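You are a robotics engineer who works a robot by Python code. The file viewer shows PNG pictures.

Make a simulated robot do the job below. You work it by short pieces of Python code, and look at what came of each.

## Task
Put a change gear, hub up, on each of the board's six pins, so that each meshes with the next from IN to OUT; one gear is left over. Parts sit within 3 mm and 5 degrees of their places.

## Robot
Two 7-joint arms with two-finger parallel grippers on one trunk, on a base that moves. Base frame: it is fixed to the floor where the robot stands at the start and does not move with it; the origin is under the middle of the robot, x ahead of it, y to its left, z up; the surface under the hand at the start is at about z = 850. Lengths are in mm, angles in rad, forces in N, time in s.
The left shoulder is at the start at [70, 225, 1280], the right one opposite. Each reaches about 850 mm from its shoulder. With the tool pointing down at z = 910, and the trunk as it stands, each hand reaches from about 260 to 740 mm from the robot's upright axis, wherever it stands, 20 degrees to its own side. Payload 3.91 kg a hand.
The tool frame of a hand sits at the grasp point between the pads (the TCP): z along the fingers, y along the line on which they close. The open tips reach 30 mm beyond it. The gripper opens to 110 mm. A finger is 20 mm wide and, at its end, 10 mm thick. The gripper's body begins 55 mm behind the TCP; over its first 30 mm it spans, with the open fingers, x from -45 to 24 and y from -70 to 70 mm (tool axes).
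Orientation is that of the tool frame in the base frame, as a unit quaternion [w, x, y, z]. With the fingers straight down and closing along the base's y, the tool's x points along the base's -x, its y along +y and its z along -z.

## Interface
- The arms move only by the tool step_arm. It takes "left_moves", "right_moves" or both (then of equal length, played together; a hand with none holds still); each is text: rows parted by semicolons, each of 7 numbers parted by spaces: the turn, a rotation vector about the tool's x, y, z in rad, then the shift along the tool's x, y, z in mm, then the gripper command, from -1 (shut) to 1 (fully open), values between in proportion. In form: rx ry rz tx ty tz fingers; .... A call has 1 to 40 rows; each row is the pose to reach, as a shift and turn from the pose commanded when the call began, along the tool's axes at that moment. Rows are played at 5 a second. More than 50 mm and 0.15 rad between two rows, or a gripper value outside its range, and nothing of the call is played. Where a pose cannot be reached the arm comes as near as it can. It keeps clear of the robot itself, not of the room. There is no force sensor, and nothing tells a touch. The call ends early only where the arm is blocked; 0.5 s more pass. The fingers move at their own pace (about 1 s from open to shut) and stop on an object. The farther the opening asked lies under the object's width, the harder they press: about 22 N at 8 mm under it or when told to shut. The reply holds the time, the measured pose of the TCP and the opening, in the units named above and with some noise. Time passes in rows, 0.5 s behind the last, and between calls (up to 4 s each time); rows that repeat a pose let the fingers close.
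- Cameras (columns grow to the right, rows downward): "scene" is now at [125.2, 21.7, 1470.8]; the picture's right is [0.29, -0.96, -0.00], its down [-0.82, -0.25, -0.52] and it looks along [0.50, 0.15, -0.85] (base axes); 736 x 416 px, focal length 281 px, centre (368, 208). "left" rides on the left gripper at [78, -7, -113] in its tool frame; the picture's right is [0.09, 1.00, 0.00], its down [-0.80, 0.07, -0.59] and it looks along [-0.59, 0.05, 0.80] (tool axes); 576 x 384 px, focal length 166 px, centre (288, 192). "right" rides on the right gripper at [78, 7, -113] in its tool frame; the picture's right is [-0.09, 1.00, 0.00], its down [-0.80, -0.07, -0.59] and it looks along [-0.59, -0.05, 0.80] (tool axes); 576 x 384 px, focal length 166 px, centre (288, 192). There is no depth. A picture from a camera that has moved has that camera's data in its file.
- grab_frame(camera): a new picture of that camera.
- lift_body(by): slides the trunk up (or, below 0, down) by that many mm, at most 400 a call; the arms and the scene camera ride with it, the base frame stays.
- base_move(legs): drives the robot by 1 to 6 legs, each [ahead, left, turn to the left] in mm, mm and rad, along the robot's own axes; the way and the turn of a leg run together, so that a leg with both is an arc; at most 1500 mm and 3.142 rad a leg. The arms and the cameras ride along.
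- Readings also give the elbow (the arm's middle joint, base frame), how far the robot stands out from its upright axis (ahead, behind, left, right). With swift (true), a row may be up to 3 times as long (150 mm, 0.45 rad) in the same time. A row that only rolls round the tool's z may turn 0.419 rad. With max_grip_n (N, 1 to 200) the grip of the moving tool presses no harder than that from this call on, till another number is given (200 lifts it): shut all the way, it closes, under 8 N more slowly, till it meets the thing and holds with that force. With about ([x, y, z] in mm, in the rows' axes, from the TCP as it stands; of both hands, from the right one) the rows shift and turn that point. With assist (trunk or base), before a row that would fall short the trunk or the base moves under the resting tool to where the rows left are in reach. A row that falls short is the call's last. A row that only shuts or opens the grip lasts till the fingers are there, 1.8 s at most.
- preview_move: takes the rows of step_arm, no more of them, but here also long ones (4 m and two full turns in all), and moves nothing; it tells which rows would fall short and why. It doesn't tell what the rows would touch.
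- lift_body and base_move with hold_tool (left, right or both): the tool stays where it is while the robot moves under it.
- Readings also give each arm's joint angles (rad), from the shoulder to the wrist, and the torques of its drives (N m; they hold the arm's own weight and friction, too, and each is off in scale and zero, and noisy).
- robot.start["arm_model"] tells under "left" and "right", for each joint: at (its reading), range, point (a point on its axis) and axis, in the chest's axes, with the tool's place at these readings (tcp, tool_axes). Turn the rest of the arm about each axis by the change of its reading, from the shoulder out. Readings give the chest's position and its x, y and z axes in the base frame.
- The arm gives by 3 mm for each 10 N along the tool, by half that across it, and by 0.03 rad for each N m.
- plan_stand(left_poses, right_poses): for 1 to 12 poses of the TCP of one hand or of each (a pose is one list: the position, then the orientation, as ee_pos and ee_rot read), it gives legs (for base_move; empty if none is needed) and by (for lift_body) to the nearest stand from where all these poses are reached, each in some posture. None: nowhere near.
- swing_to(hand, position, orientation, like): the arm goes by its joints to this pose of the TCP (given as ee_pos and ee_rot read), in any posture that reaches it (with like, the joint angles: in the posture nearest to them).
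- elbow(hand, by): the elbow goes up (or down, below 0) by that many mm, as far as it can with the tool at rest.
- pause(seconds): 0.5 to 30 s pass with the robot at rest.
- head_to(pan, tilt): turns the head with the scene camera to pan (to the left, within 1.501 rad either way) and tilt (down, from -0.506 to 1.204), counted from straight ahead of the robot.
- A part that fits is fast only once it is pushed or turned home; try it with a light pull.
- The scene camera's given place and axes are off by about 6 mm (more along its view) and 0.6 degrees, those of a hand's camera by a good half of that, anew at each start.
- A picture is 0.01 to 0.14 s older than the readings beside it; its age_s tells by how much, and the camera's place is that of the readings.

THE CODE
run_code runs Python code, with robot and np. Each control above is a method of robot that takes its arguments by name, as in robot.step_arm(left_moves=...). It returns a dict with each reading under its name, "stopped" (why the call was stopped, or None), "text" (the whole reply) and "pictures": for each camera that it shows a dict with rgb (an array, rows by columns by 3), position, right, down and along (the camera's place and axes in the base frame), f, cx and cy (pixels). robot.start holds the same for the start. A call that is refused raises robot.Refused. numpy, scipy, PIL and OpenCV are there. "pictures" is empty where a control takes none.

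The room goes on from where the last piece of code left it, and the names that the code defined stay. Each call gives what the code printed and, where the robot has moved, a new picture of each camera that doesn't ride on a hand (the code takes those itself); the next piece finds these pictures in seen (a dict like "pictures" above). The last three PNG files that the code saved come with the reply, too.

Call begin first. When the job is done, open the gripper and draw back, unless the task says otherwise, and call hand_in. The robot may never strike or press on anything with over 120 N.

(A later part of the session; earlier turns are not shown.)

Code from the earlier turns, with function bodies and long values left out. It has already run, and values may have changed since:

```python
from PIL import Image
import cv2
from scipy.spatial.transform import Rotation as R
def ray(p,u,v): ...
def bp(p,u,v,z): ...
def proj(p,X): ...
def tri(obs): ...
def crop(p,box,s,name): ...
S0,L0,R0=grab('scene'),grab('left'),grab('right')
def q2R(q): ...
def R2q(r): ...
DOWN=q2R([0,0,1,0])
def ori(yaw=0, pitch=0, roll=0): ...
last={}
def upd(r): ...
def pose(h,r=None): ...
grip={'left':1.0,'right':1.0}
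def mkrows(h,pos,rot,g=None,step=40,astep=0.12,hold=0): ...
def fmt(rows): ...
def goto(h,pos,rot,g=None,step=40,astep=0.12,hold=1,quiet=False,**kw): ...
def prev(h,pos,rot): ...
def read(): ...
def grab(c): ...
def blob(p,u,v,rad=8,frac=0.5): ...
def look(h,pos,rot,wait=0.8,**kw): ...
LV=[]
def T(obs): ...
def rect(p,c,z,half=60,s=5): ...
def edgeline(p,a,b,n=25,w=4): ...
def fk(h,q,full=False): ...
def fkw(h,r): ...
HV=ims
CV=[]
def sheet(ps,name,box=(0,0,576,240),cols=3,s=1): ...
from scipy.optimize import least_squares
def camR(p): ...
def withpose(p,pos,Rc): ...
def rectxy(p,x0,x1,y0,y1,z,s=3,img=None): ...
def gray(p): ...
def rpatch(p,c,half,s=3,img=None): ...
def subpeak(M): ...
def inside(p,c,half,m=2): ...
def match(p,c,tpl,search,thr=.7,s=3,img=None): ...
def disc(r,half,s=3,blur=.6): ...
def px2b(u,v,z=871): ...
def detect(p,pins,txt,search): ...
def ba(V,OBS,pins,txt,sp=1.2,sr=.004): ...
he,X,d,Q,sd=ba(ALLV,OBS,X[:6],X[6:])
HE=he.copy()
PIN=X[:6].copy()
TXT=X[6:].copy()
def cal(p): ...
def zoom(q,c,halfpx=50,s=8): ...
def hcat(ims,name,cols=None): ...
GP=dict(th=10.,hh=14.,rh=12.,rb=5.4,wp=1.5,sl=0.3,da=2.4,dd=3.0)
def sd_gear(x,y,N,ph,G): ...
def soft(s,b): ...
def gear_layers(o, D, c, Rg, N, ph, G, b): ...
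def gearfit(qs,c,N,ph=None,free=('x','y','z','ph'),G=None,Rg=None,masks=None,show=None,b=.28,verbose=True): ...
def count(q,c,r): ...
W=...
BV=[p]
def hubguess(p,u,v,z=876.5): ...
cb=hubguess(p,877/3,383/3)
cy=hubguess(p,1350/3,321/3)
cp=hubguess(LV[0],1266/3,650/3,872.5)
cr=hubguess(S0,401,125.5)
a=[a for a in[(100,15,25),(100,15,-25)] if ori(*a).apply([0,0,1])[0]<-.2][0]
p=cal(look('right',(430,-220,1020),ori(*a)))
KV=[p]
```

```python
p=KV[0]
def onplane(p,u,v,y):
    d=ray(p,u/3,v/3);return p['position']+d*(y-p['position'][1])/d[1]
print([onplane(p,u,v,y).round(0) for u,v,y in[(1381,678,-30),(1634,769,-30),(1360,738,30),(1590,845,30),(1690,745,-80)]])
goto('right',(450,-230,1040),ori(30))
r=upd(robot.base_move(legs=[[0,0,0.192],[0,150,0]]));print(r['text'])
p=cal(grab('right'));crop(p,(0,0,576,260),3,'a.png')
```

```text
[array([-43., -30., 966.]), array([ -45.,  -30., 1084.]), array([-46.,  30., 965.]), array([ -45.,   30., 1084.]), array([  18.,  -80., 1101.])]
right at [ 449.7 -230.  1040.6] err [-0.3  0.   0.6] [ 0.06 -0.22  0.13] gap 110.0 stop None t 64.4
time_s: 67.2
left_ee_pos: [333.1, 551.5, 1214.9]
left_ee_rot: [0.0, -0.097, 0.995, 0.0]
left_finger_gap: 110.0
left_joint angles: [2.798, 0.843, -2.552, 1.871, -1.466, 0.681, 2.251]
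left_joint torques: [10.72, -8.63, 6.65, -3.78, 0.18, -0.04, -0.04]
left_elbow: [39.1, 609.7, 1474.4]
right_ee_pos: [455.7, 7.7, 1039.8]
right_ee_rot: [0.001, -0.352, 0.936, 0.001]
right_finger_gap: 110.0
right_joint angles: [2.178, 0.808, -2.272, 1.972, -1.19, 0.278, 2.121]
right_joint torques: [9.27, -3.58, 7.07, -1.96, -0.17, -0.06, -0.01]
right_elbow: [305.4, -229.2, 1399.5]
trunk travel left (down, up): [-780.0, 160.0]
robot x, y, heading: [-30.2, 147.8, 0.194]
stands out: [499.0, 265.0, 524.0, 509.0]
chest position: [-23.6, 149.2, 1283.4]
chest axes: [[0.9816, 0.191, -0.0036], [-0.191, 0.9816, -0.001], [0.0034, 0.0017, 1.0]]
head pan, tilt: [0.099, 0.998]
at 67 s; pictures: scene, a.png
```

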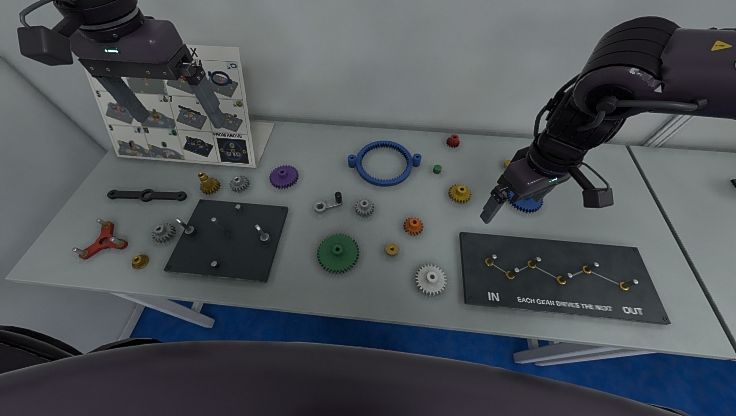

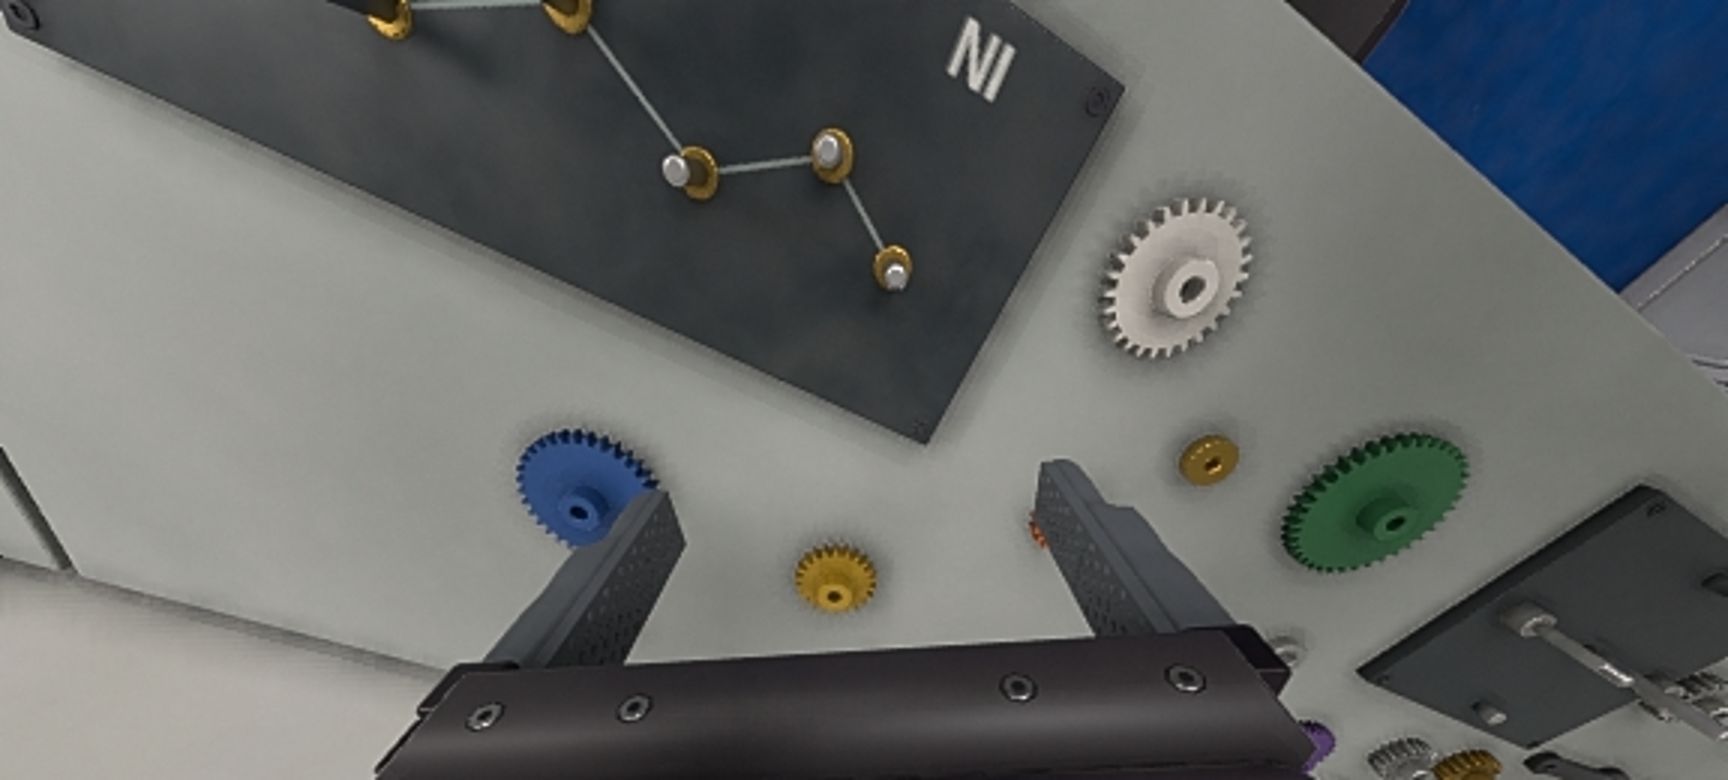

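```python
def pnp(q,o,X,sp=2.,sr=.002):
    Rc=camR(q);idx=[j for j,k in o];K=np.array([k for j,k in o])
    mk=lambda e:withpose(q,q['position']+e[:3],R.from_rotvec(e[3:]*.001)*Rc)
    f=lambda e:np.r_[((proj(mk(e),X[idx])-K)/.1).ravel(),e[:3]/sp,e[3:]*.001/sr]
    s=least_squares(f,np.zeros(6),loss='cauchy',f_scale=2)
    s=least_squares(f,s.x,loss='cauchy',f_scale=2)
    return mk(s.x),s.x
USEP=[0,1,2,3,4,5]
def locate(q,verbose=True,search=7):
    X=np.vstack([PIN,TXT])
    flt=lambda o:[(j,k) for j,k in o if j>5 or j in USEP]
    o=flt(detect(q,PIN,TXT,search))
    if len(o)<2: print('no board');return q
    # consensus shift first
    sh=np.array([(X[j]-bp(q,*k,X[j][2]))[:2] for j,k in o]);D=np.linalg.norm(sh[:,None]-sh[None],axis=2)
    keep=D[(D<2.5).sum(1).argmax()]<3.5;o=[x for x,k in zip(o,keep) if k]
    Rc=camR(q);q0=withpose(q,q['position']+np.r_[np.median(sh[keep],0),0],Rc)
    q1,e=pnp(q0,o,X,sp=4.)
    o=flt(detect(q1,PIN,TXT,2));o=[(j,k) for j,k in o if np.linalg.norm(proj(q1,X[j])-k)<.8]
    q1,e=pnp(q0,o,X,sp=4.)
    q1['off']=q1['position']-q['position'];q1['n']=len(o)
    if verbose: print('  locate: pins',[j for j,k in o if j<6],'n',len(o),'shift',q1['off'].round(2),'rot',e[3:].round(1),'rms',round(float(np.sqrt(np.mean([(proj(q1,X[j])-k)**2 for j,k in o]))),2))
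    return q1
q=locate(p);locate(KV[0])
# nominal camera in tool, averaged from the readings
cp=[];cr=[]
for v in CV:
    c,d_=pose('right',v['r']);cp.append(d_.inv().apply(v['position']-c));cr.append((d_.inv()*camR(v)).as_quat())
CP0=np.mean(cp,0);CR0=R.from_quat(cr).mean();print(CP0,np.std(cp,0))
CP=CP0+CR0.apply(HE[:3]);CR=CR0*R.from_rotvec(HE[3:]*.001);print(CP)
def toolof(q):
    Rt=camR(q)*CR.inv();return q['position']-Rt.apply(CP),Rt
print(toolof(q)[0],pose('right')[0])
print(prev('right',(340,112,960),ori(25)))
q=locate(cal(look('right',(340,105,960),ori(25),g=-0.1)));crop(q,(0,0,576,260),3,'a.png');print(last['right_joint angles'])
W1=gearfit(q,W['c'],26)
```

```text
locate: pins [0, 1, 2] n 3 shift [0.94 0.17 0.52] rot [-0.4 -0.2 -5.5] rms 0.11
  locate: pins [3, 4, 5] n 13 shift [ 0.14 -0.02 -0.95] rot [-1.2  0.7  1.6] rms 0.06
[  78.41098683    6.5898381  -112.39570168] [0.84711866 1.11962589 0.7281832 ]
[  74.06667703    9.99749356 -107.42091482]
[ 456.4721569     7.88551071 1040.40854078] [ 455.7    7.7 1039.8]
every row is in reach
right at [341.6 105.8 959.4] err [ 1.6  0.8 -0.6] [-0.02  0.11 -0.18] gap 49.2 stop None t 68.8
  settled [341.9 106.  959.4]
  locate: pins [0, 1, 2] n 9 shift [-1.04  1.97 -0.8 ] rot [ 0.5 -0.2 -0.9] rms 0.03
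[1.899, 0.541, -2.143, 2.178, -1.089, 0.012, 2.887]
N 26 {'x': 329.8, 'y': 112.05, 'z': 861.93, 'ph': 8.06, 'rms': 8.05} last 0.0
at 70 s; pictures: scene, a.png
```

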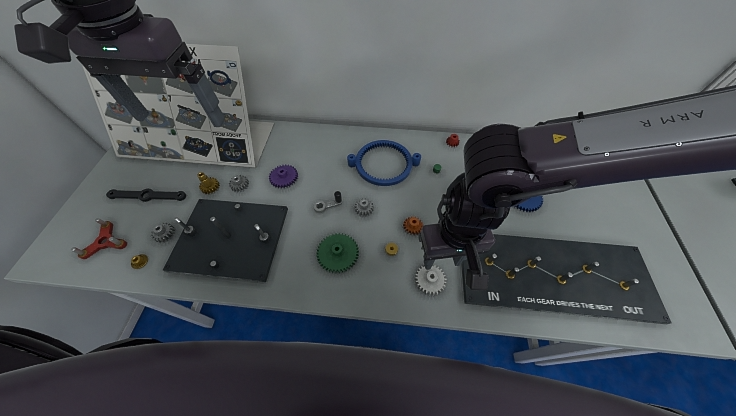

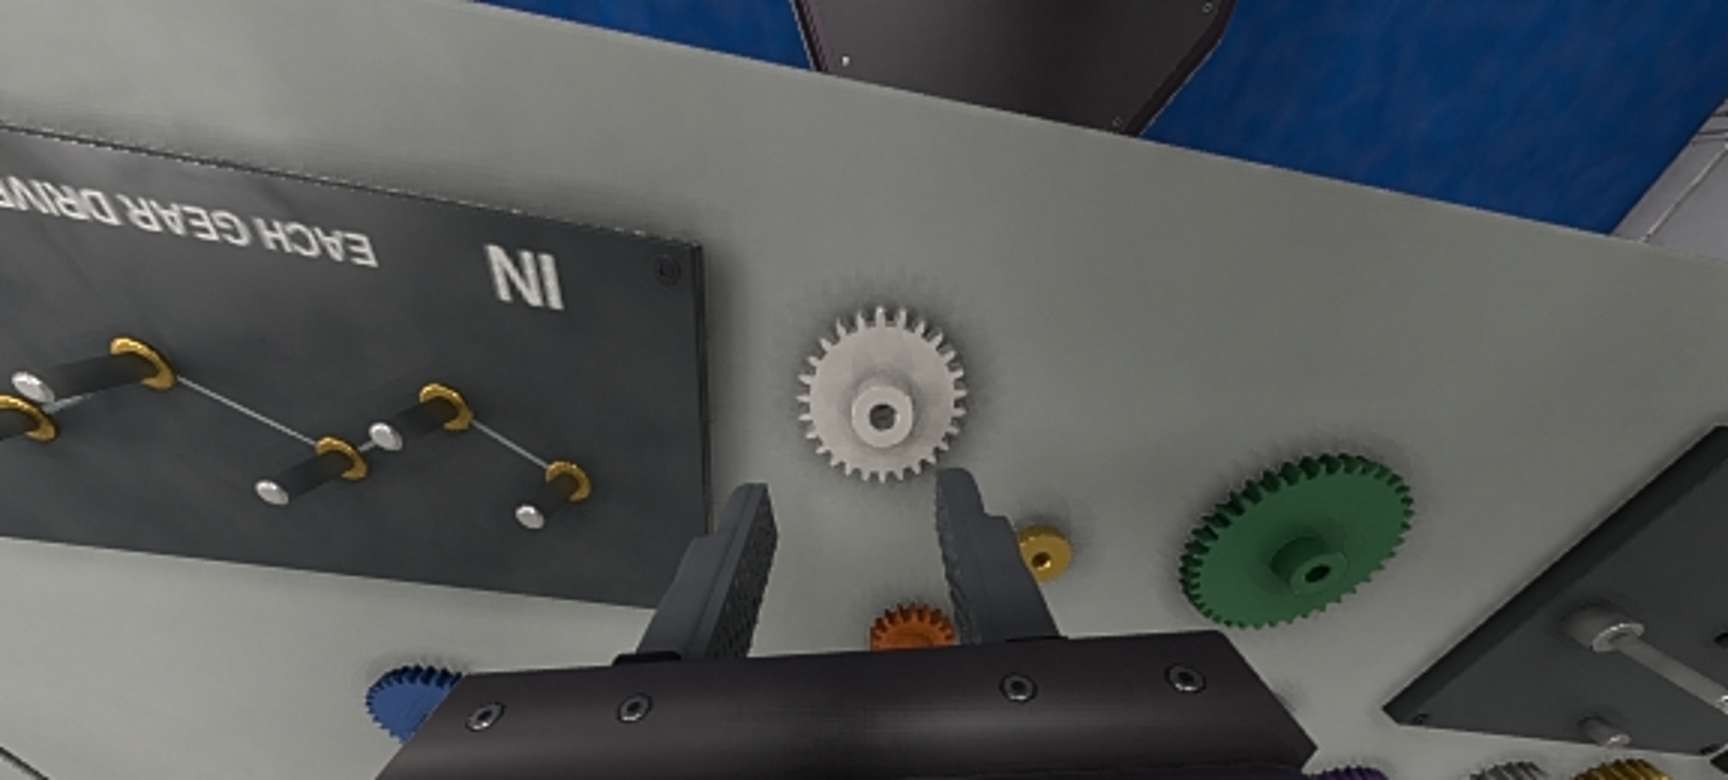

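```python
def toolcam(p): return withpose(p,CP,CR)
def overlay(p,pts,box,s,col=(255,0,0)):
    im=np.array(Image.fromarray(p['rgb']).crop(box).resize(((box[2]-box[0])*s,(box[3]-box[1])*s),Image.BICUBIC))
    for u,v in np.atleast_2d(pts): cv2.circle(im,(int((u-box[0])*s),int((v-box[1])*s)),2,col,-1)
    return im
def tips(gap): return np.array([[x,sg*(gap/2+y),z] for x in(-10,10) for sg in(-1,1) for y in(0,10) for z in(30,)])
hcat([overlay(q,proj(toolcam(q),tips(49.2)),(200,140,380,200),9),overlay(BV[0],proj(toolcam(q),tips(110)),(200,140,380,200),9)],'a.png',1)
```

```text
at 70 s; pictures: a.png
```

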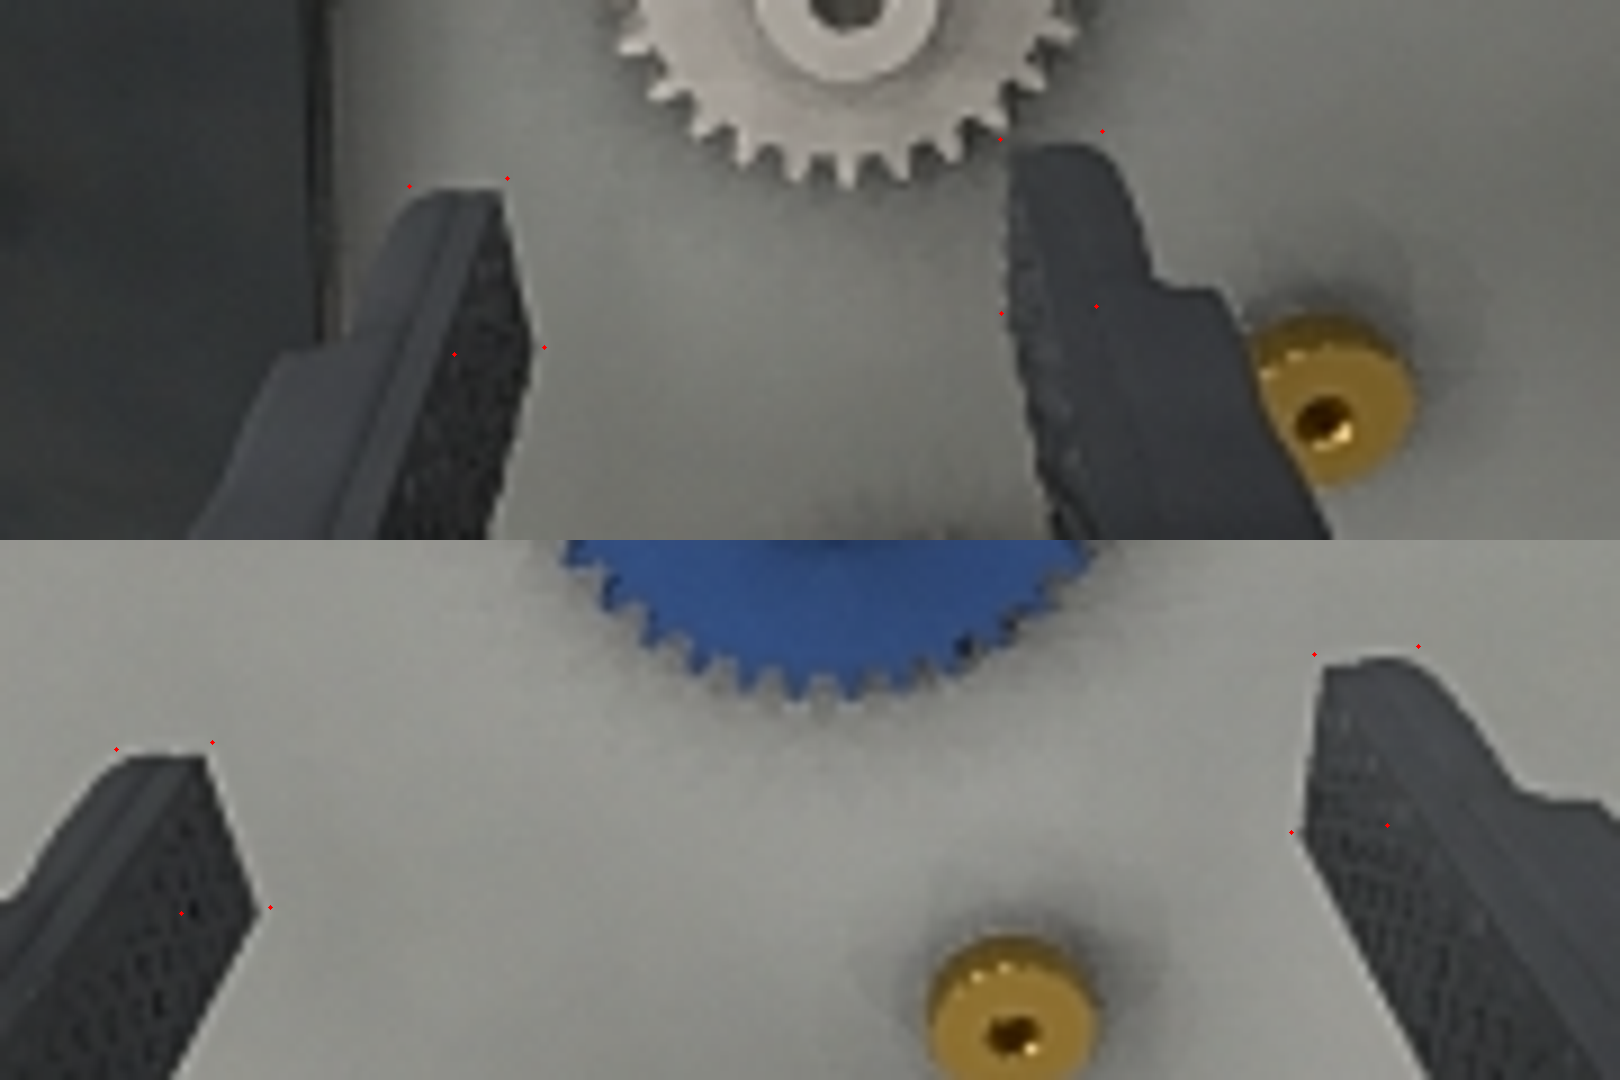

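```python
ST={}
def state(wait=0.6,board=True,verbose=True):
    if wait: upd(robot.pause(seconds=wait))
    q=cal(grab('right'))
    if board: q=locate(q,verbose)
    ST['q']=q;ST['p'],ST['R']=toolof(q)
    return q
def rel(dp,dr=None,g=None,step=30,astep=.1,hold=1,n=None,**kw):
    # dp, dr in base axes
    Rt=pose('right')[1];dp=Rt.inv().apply(np.array(dp,float));dr=np.zeros(3) if dr is None else Rt.inv().apply(np.array(dr,float))
    g=grip['right'] if g is None else g
    n=n or int(max(1,np.ceil(np.linalg.norm(dp)/step),np.ceil(np.linalg.norm(dr)/astep)))
    rows=[list(dr*i/n)+list(dp*i/n)+[g] for i in range(1,n+1)];rows+=[rows[-1]]*hold
    r=upd(robot.step_arm(right_moves=fmt(rows),**kw));grip['right']=g
    if r['stopped']: print('STOPPED',r['stopped'])
    if 'short' in r['text']: print(r['text'])
    return r
def err(pos,rot): return np.array(pos)-ST['p'],(rot*ST['R'].inv()).as_rotvec()
def vgo(pos,rot,iters=1,tol=.5,board=True,**kw):
    for i in range(iters):
        dp,dr=err(pos,rot)
        if i and np.abs(dp).max()<tol and np.abs(dr).max()<.004: break
        rel(dp,dr,**kw);state(board=board,verbose=False);dp,dr=err(pos,rot)
        print('  tool',ST['p'].round(2),'err',(-dp).round(2),np.degrees(-dr).round(2),'read',last['right_ee_pos'],'n',ST['q'].get('n'))
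    return ST['q']
state()
tgt=np.array([329.85,111.8,895.]);rot=ori(30)
vgo(tgt+[0,0,30],rot,3)
q=vgo(tgt+[0,0,4],rot,2,step=10)
crop(q,(140,60,440,240),5,'a.png');print(last['right_joint angles'])
```

```text
locate: pins [0, 1, 2] n 9 shift [-0.9   2.02 -0.74] rot [ 0.5  0.1 -0.9] rms 0.03
  tool [329.97 111.81 926.07] err [0.12 0.01 1.07] [-0.1  -0.15 -0.18] read [330.2, 111.3, 925.4] n 6
  tool [329.96 111.98 925.22] err [0.11 0.18 0.22] [-0.04 -0.09 -0.14] read [330.3, 112.6, 925.0] n 6
  tool [329.69 111.92 898.44] err [-0.16  0.12 -0.56] [ 0.03 -0.04  0.09] read [329.5, 111.6, 898.1] n 3
  tool [329.7  111.97 898.67] err [-0.15  0.17 -0.33] [-0.01 -0.03  0.15] read [329.7, 111.4, 898.6] n 3
[1.665, 0.511, -2.126, 2.082, -1.08, -0.171, 2.744]
at 76 s; pictures: scene, a.png
```

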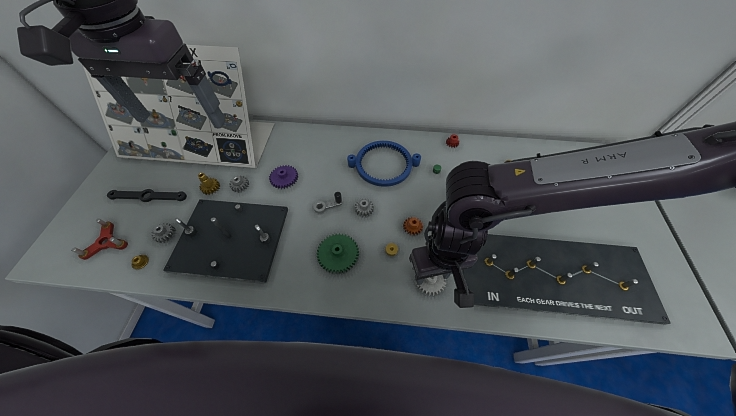

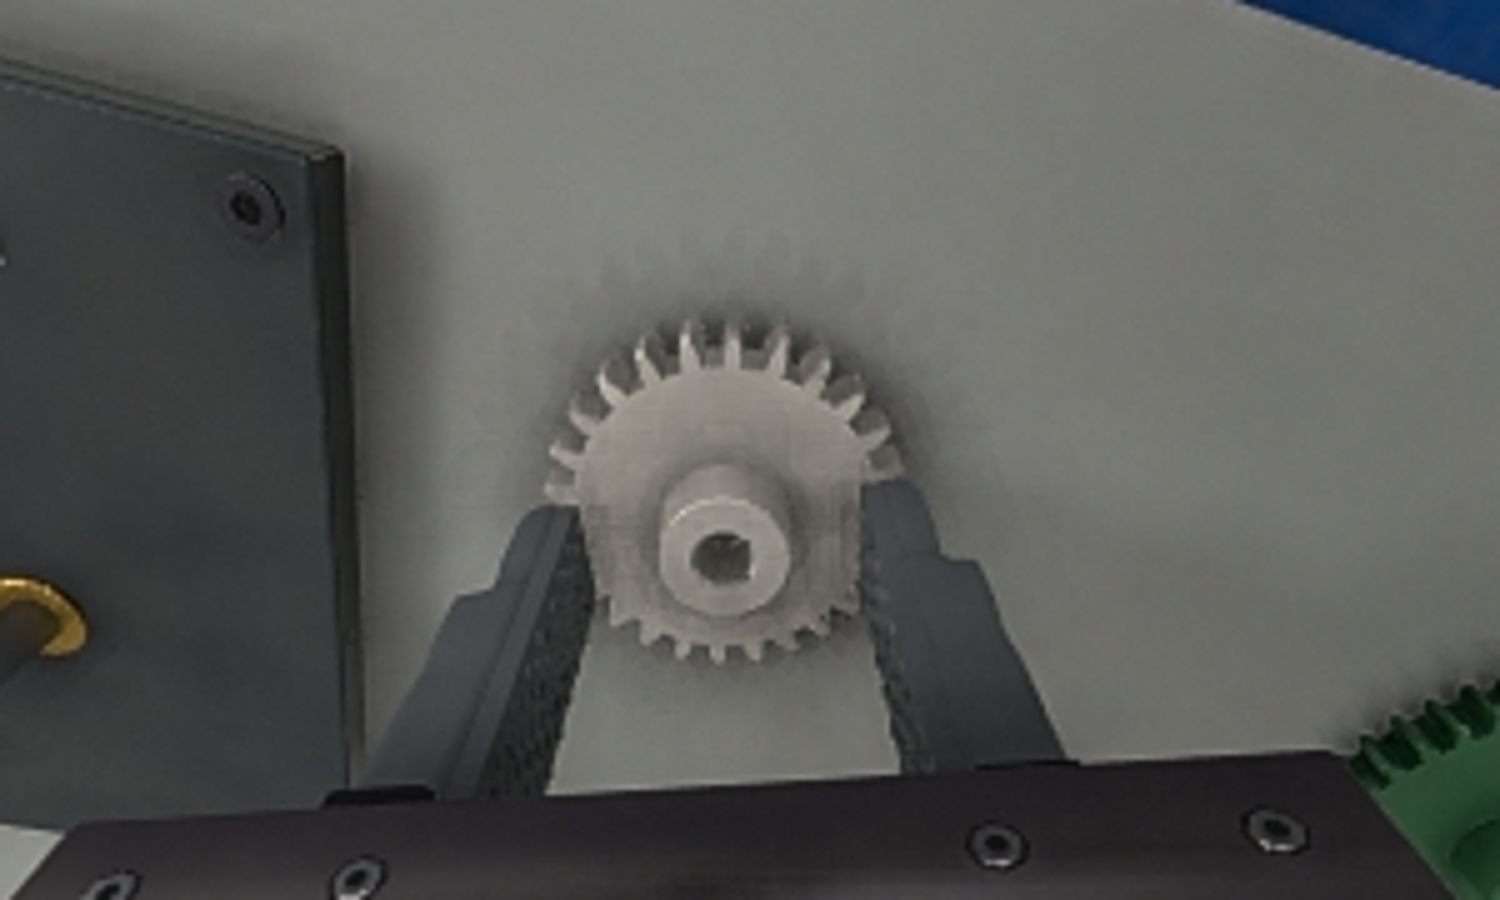

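```python
def fmask(gap):
    tc=toolcam(ST['q']);m=np.ones((384,576),np.uint8)
    for sg in(-1,1):
        for (z0,z1,t) in((31,0,11.5),(12,-55,19)):
            P=np.array([[x,sg*(gap/2+y),z] for x in(-11.5,11.5) for y in(-1.,t) for z in(z0,z1)])
            cv2.fillConvexPoly(m,cv2.convexHull(np.round(proj(tc,P)-.5).astype(np.int32)),0)
    cv2.fillConvexPoly(m,np.array([[140,219],[425,206],[576,383],[0,383]],np.int32),0)
    return m
q=vgo(tgt,rot,1)
W2=gearfit(q,W['c'],26,masks=fmask(49.2))
r=rel([0,0,0],g=-1,hold=4,max_grip_n=25);print(r['right_finger_gap'])
q=state();q_grasp=q;print(ST['p'])
gap=last['right_finger_gap']
W3=gearfit(q,W['c'],26,masks=fmask(gap));W3=gearfit(q,W['c'],26,masks=fmask(gap),free=('x','y','ph'),show='b.png')
print('in tool',ST['R'].inv().apply(W3['c']-ST['p']))
rel([0,0,25],step=10);q=state();crop(q,(140,60,440,240),5,'a.png');print(last['right_finger_gap'])
```

```text
tool [330.16 111.61 895.47] err [ 0.31 -0.19  0.47] [0.11 0.08 0.09] read [329.9, 111.1, 895.3] n 3
N 26 {'x': 329.67, 'y': 112.08, 'z': 862.66, 'ph': 8.04, 'rms': 8.96} last 0.015
22.8
  locate: pins [0, 1] n 3 shift [ 0.28  1.09 -0.65] rot [ 0.2 -0.6 -0.6] rms 0.02
[329.66236325 111.75986386 895.38325529]
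N 26 {'x': 330.18, 'y': 111.79, 'z': 862.3, 'ph': 8.03, 'rms': 8.67} last 0.009
N 26 {'x': 330.09, 'y': 111.75, 'ph': 8.02, 'rms': 8.65} last 0.0
in tool [-0.4395045  -0.18910268 32.88099639]
  locate: pins [0, 1, 2] n 6 shift [ 0.22 -0.22  0.26] rot [ 0.6 -0.2 -0. ] rms 0.09
22.8
at 81 s; pictures: scene, b.png, a.png
```

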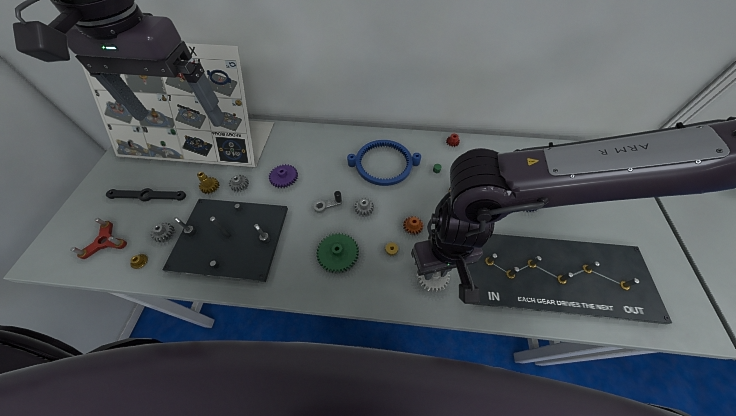

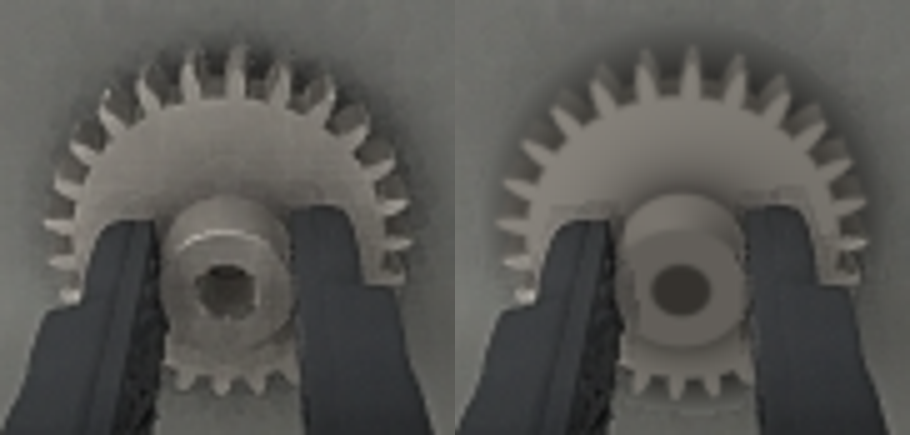

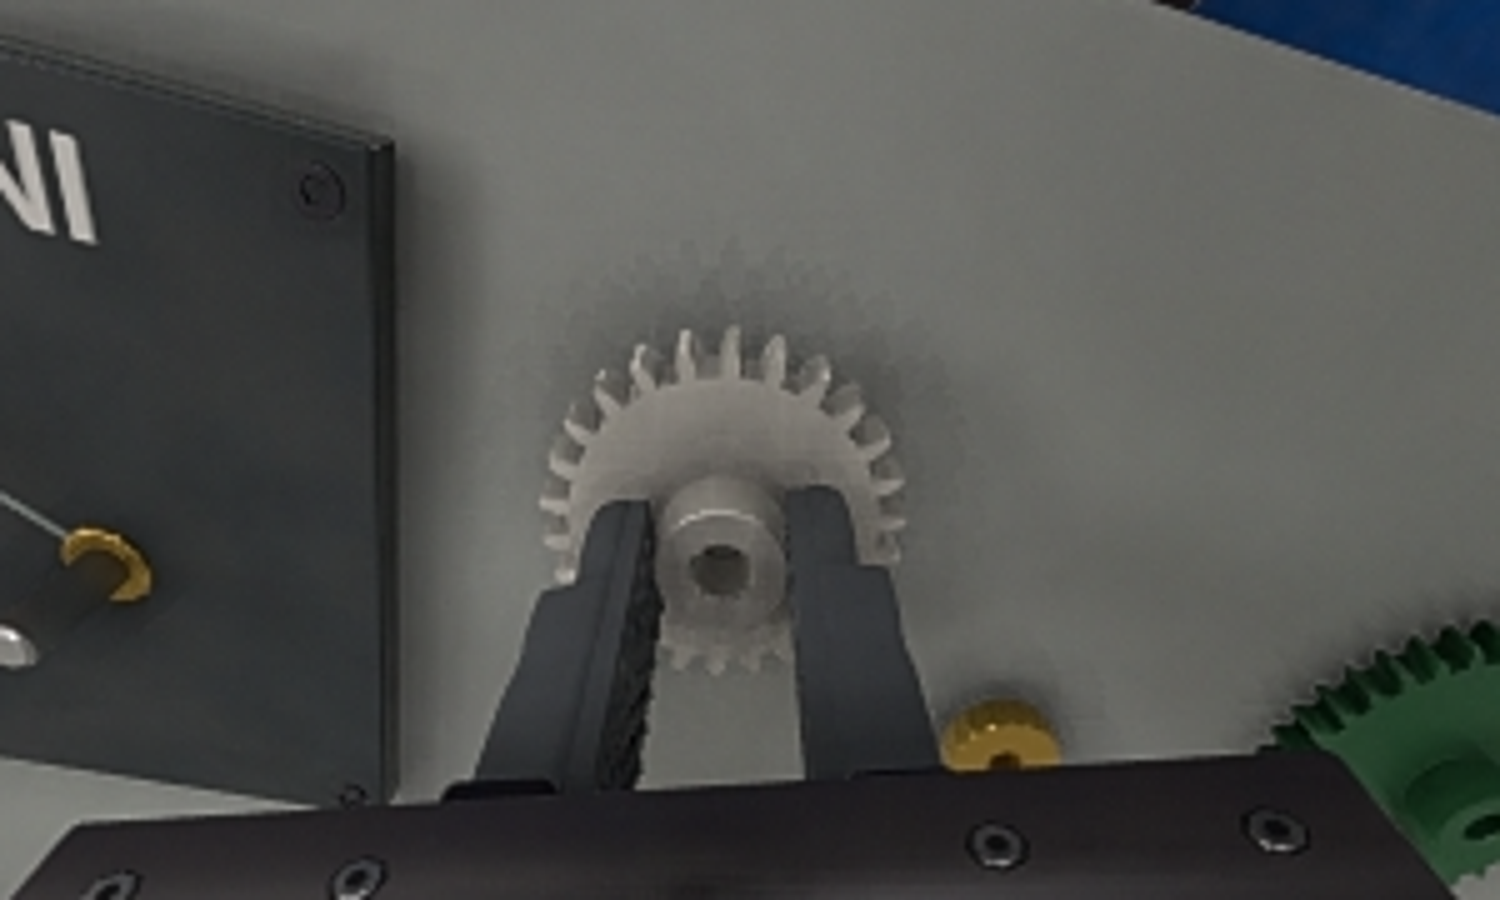

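```python
def flatcam(q): return withpose(q,DOWN.apply(CP),DOWN*CR)
H={}
def heldfit(q,N,c0,free=('x','y','ph'),show=None,ph=None):
    return gearfit(flatcam(q),c0,N,ph,free=free,masks=fmask(last['right_finger_gap']),show=show)
def gearworld(h):
    Rw=ST['R']*DOWN.inv();yaw=Rw.as_euler('ZYX')[0]
    return ST['p']+Rw.apply(h['c']),h['ph']+yaw,Rw
def toolfor(h,c,rot): return np.array(c)-(rot*DOWN.inv()).apply(h['c'])
h=heldfit(q,26,(0.44,-0.19,-32.9));heldfit(q,26,h['c'],('x','y','z','ph','tx','ty'))
rel([0,0,45]);state()
rot=ori(15)
q=vgo(toolfor(h,[*PIN[0,:2],925],rot),rot,2)
h=heldfit(q,26,h['c'],show='b.png');heldfit(q,26,h['c'],('x','y','z','ph','tx','ty'))
crop(q,(0,0,576,240),3,'a.png');print(last['right_joint angles'])
```

```text
N 26 {'x': 0.4, 'y': -0.26, 'ph': 5.56, 'rms': 9.05} last 0.004
N 26 {'x': 0.49, 'y': -0.24, 'z': -33.22, 'ph': 5.67, 'tx': 0.64, 'ty': 0.64, 'rms': 9.06} last 0.01
  locate: pins [0, 1, 2] n 9 shift [-0.73  1.86 -0.75] rot [-0.3 -0.9 -0.5] rms 0.05
  tool [406.45  -7.49 957.69] err [-0.48 -0.85 -0.21] [ 0.14  0.33 -0.35] read [405.8, -7.7, 957.5] n 15
  tool [406.79  -6.31 957.96] err [-0.14  0.32  0.06] [ 0.28 -0.17  0.16] read [406.8, -5.7, 957.6] n 15
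N 26 {'x': 0.33, 'y': -0.2, 'ph': 5.56, 'rms': 12.48} last 0.003
N 26 {'x': 0.56, 'y': -0.22, 'z': -33.69, 'ph': 5.61, 'tx': 0.48, 'ty': 1.77, 'rms': 12.47} last 0.005
[1.815, 0.97, -2.096, 2.079, -1.216, -0.038, 2.564]
at 86 s; pictures: scene, b.png, a.png
```

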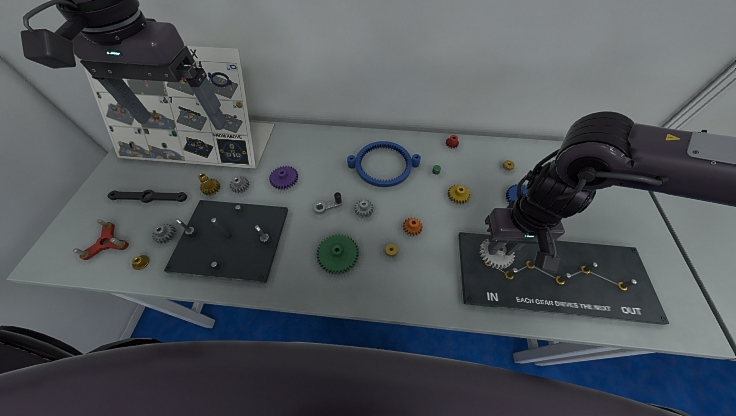

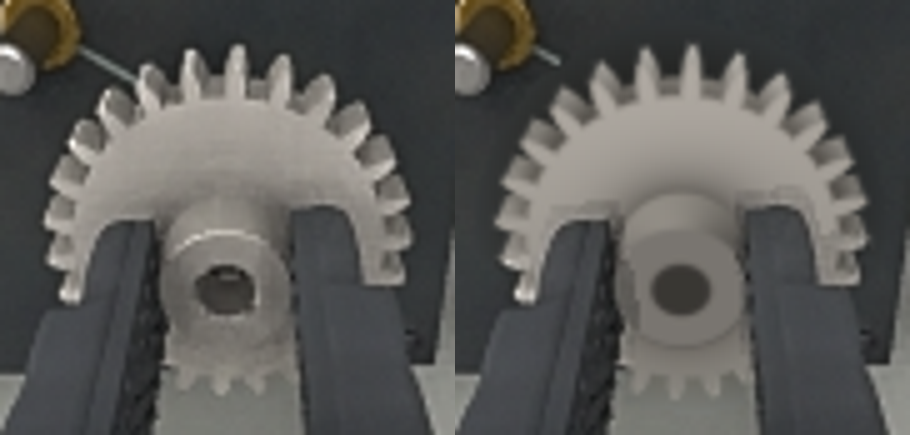

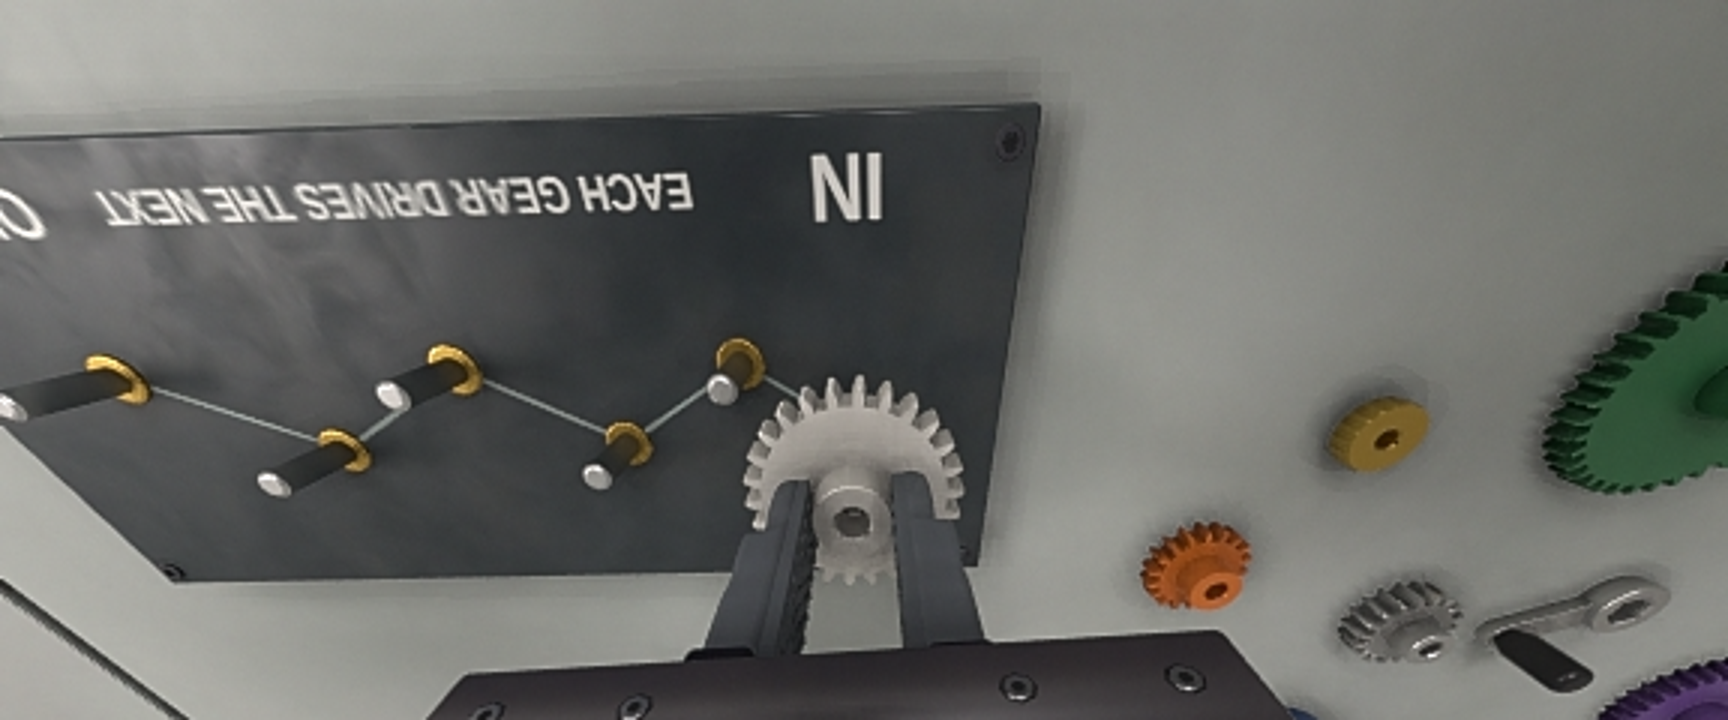

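```python
def boreshift(q,q0):
    # shift of the held hub in the picture against picture q0 (px)
    a=cv2.resize(q0['rgb'][150:185,274:294].astype(np.float32).mean(2),None,fx=4,fy=4,interpolation=cv2.INTER_CUBIC)
    b=cv2.resize(q['rgb'][144:191,270:298].astype(np.float32).mean(2),None,fx=4,fy=4,interpolation=cv2.INTER_CUBIC)
    k=subpeak(cv2.matchTemplate(b,a,cv2.TM_CCOEFF_NORMED));return None if k is None else np.round([k[1]/4,k[0]/4,k[2]],2)
def descend(h,j,zs,gain=.6,lagmax=1.8):
    q0=ST['q'];lag=0
    for z in zs:
        c,ph,Rw=gearworld(h);e=PIN[j,:2]-c[:2];dz=z-c[2]-0 if lag<.8 else z-c[2]+lag
        want=z
        rel([*(e*gain),dz],n=2);q=state(.4,verbose=False);c,ph,Rw=gearworld(h);lag=c[2]-want
        bs=boreshift(q,q0)
        print('want %.1f got %.2f off'%(z,c[2]),(c[:2]-PIN[j,:2]).round(2),'tilt',np.degrees(Rw.as_rotvec()[:2]).round(2),'ph %.2f'%np.degrees(ph%(2*np.pi/h['N'])),'slip',bs,'n',q.get('n'),'tq',last['right_joint torques'][:4])
        if lag>lagmax or bs is None or abs(bs[1])>.8: print('held up');return False
    return True
q=vgo(toolfor(h,[*PIN[0,:2],911],rot),rot,3,tol=.3)
descend(h,0,[908,905,902,899,895])
crop(ST['q'],(140,60,440,240),5,'a.png')
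```

```text
tool [407.03  -6.82 943.73] err [ 0.02 -0.15 -0.17] [-0.22 -0.21  0.16] read [407.4, -7.3, 943.8] n 15
Traceback (most recent call last):
  File "code25", line 18, in <module>
    descend(h,0,[908,905,902,899,895])
    ~~~~~~~^^^^^^^^^^^^^^^^^^^^^^^^^^^
  File "code25", line 12, in descend
    rel([*(e*gain),dz],n=2);q=state(.4,verbose=False);c,ph,Rw=gearworld(h);lag=c[2]-want
                              ~~~~~^^^^^^^^^^^^^^^^^^
  File "code22", line 4, in state
    if wait: upd(robot.pause(seconds=wait))
                 ~~~~~~~~~~~^^^^^^^^^^^^^^
Refused: 0.4 is not a number from 0.5 to 30
at 88 s; pictures: scene
```

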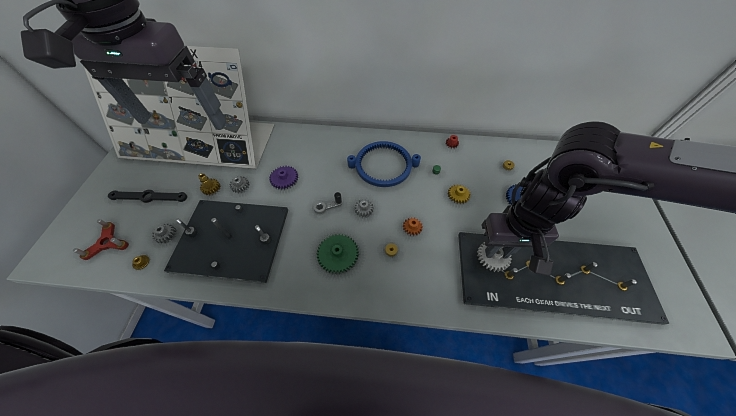

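```python
def state(wait=0.6,board=True,verbose=True):
    if wait: upd(robot.pause(seconds=max(.5,wait)))
    q=cal(grab('right'))
    if board: q=locate(q,verbose)
    ST['q']=q;ST['p'],ST['R']=toolof(q)
    return q
state();print(gearworld(h)[0]-PIN[0])
descend(h,0,[905,902,899,895])
crop(ST['q'],(140,60,440,240),5,'a.png')
```

```text
locate: pins [1, 2, 3, 4] n 15 shift [ 0.22 -0.34  0.38] rot [0.8 0.9 0.9] rms 0.06
[ 0.04825378  0.13633076 11.29631321]
want 905.0 got 904.96 off [-0.03  0.22] tilt [-0.26 -0.11] ph 6.86 slip [-0.01 -0.    1.  ] n 14 tq [9.14, -1.74, 7.23, 1.16]
want 902.0 got 901.92 off [-0.14 -0.13] tilt [-0.16 -0.11] ph 6.87 slip [ 0.   -0.01  1.  ] n 14 tq [8.78, -1.0, 7.24, 0.45]
want 899.0 got 899.39 off [-0.17 -0.17] tilt [-0.08 -0.1 ] ph 6.88 slip [ 0.02 -0.    0.99] n 14 tq [9.04, -0.93, 6.83, 0.49]
want 895.0 got 895.01 off [-0.11 -0.16] tilt [-0.06 -0.03] ph 6.91 slip [-0.01 -0.02  0.99] n 14 tq [9.35, -1.16, 6.66, -0.44]
at 94 s; pictures: scene, a.png
```

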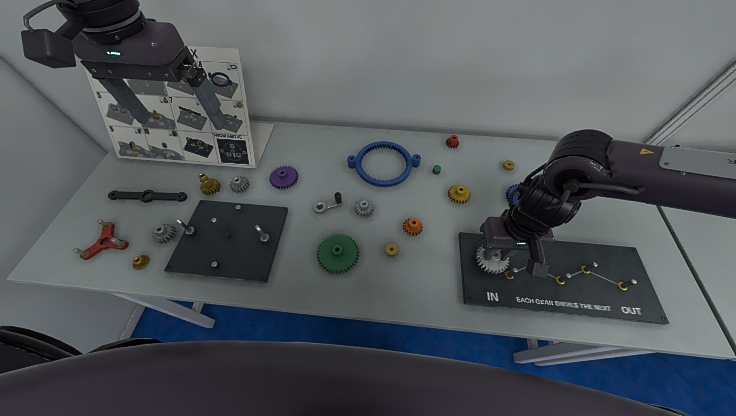

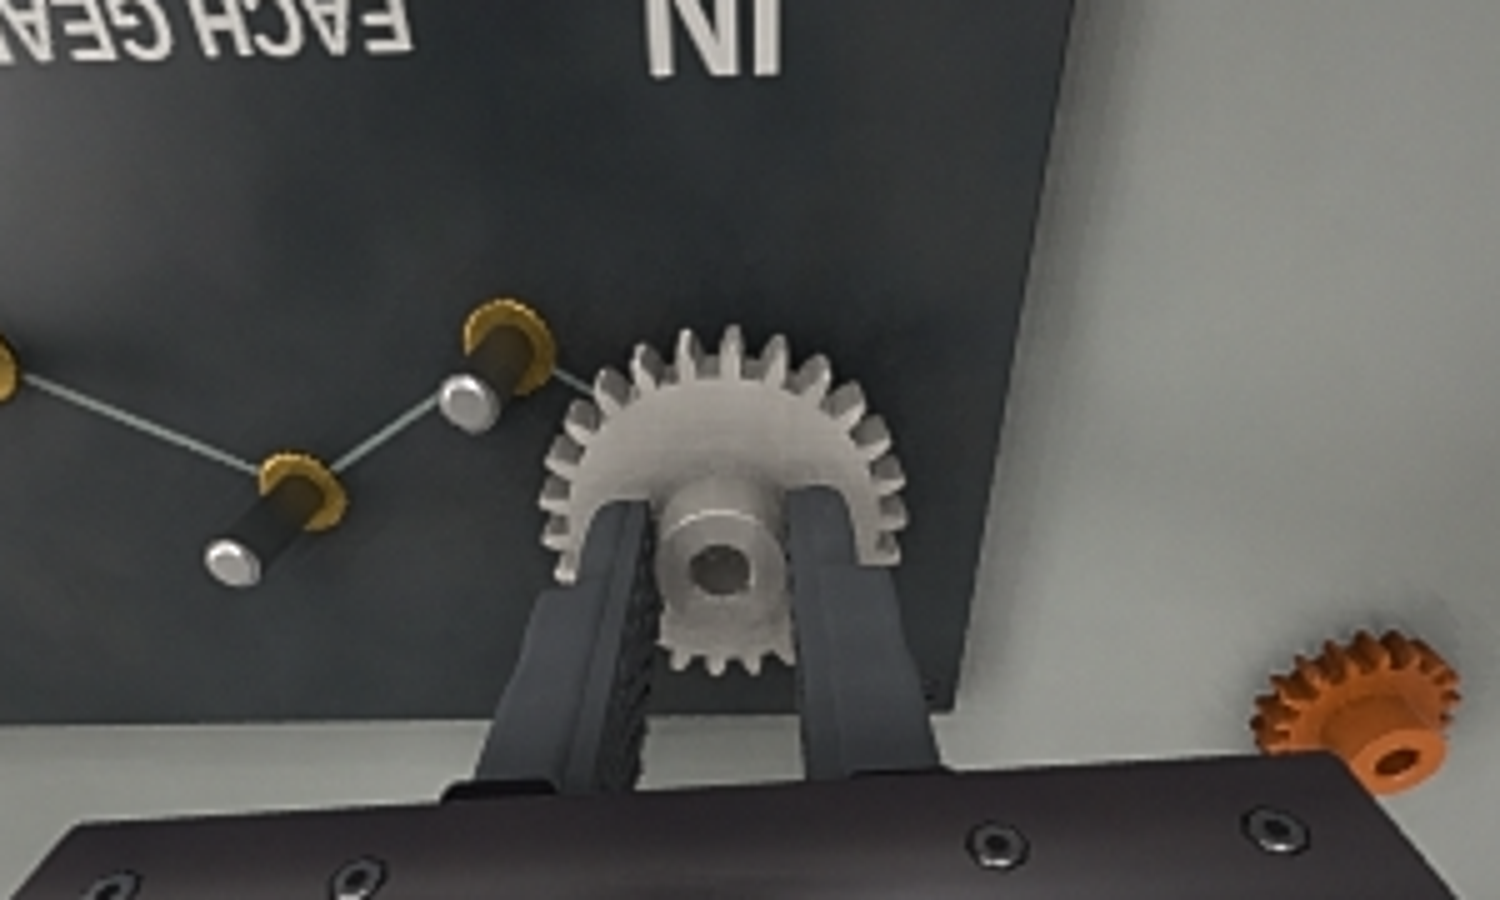

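```python
descend(h,0,[890,885,881,878.5,877,875.5,874.5],gain=.4,lagmax=.9)
crop(ST['q'],(140,60,440,240),5,'a.png')
```

```text
want 890.0 got 890.10 off [-0.04 -0.13] tilt [-0.06  0.08] ph 6.91 slip [0.01 0.   0.99] n 13 tq [9.48, -1.19, 7.06, -0.52]
want 885.0 got 884.51 off [-0.05 -0.14] tilt [-0.12  0.09] ph 6.93 slip [-0.04 -0.03  0.88] n 13 tq [9.23, -0.6, 7.23, -0.53]
want 881.0 got 881.41 off [-0.13 -0.11] tilt [-0.1  -0.08] ph 6.88 slip [ 0.28 -0.18  0.64] n 13 tq [9.0, 0.58, 6.74, 0.55]
want 878.5 got 878.99 off [-0.08 -0.11] tilt [-0.12  0.04] ph 6.89 slip [ 0.18 -0.3   0.55] n 13 tq [9.3, -0.58, 7.07, -0.36]
want 877.0 got 878.60 off [ 0.01 -0.04] tilt [-0.14 -0.01] ph 6.89 slip [ 0.13 -0.28  0.55] n 12 tq [8.5, -1.13, 6.04, -0.31]
held up
at 100 s; pictures: scene, a.png
```

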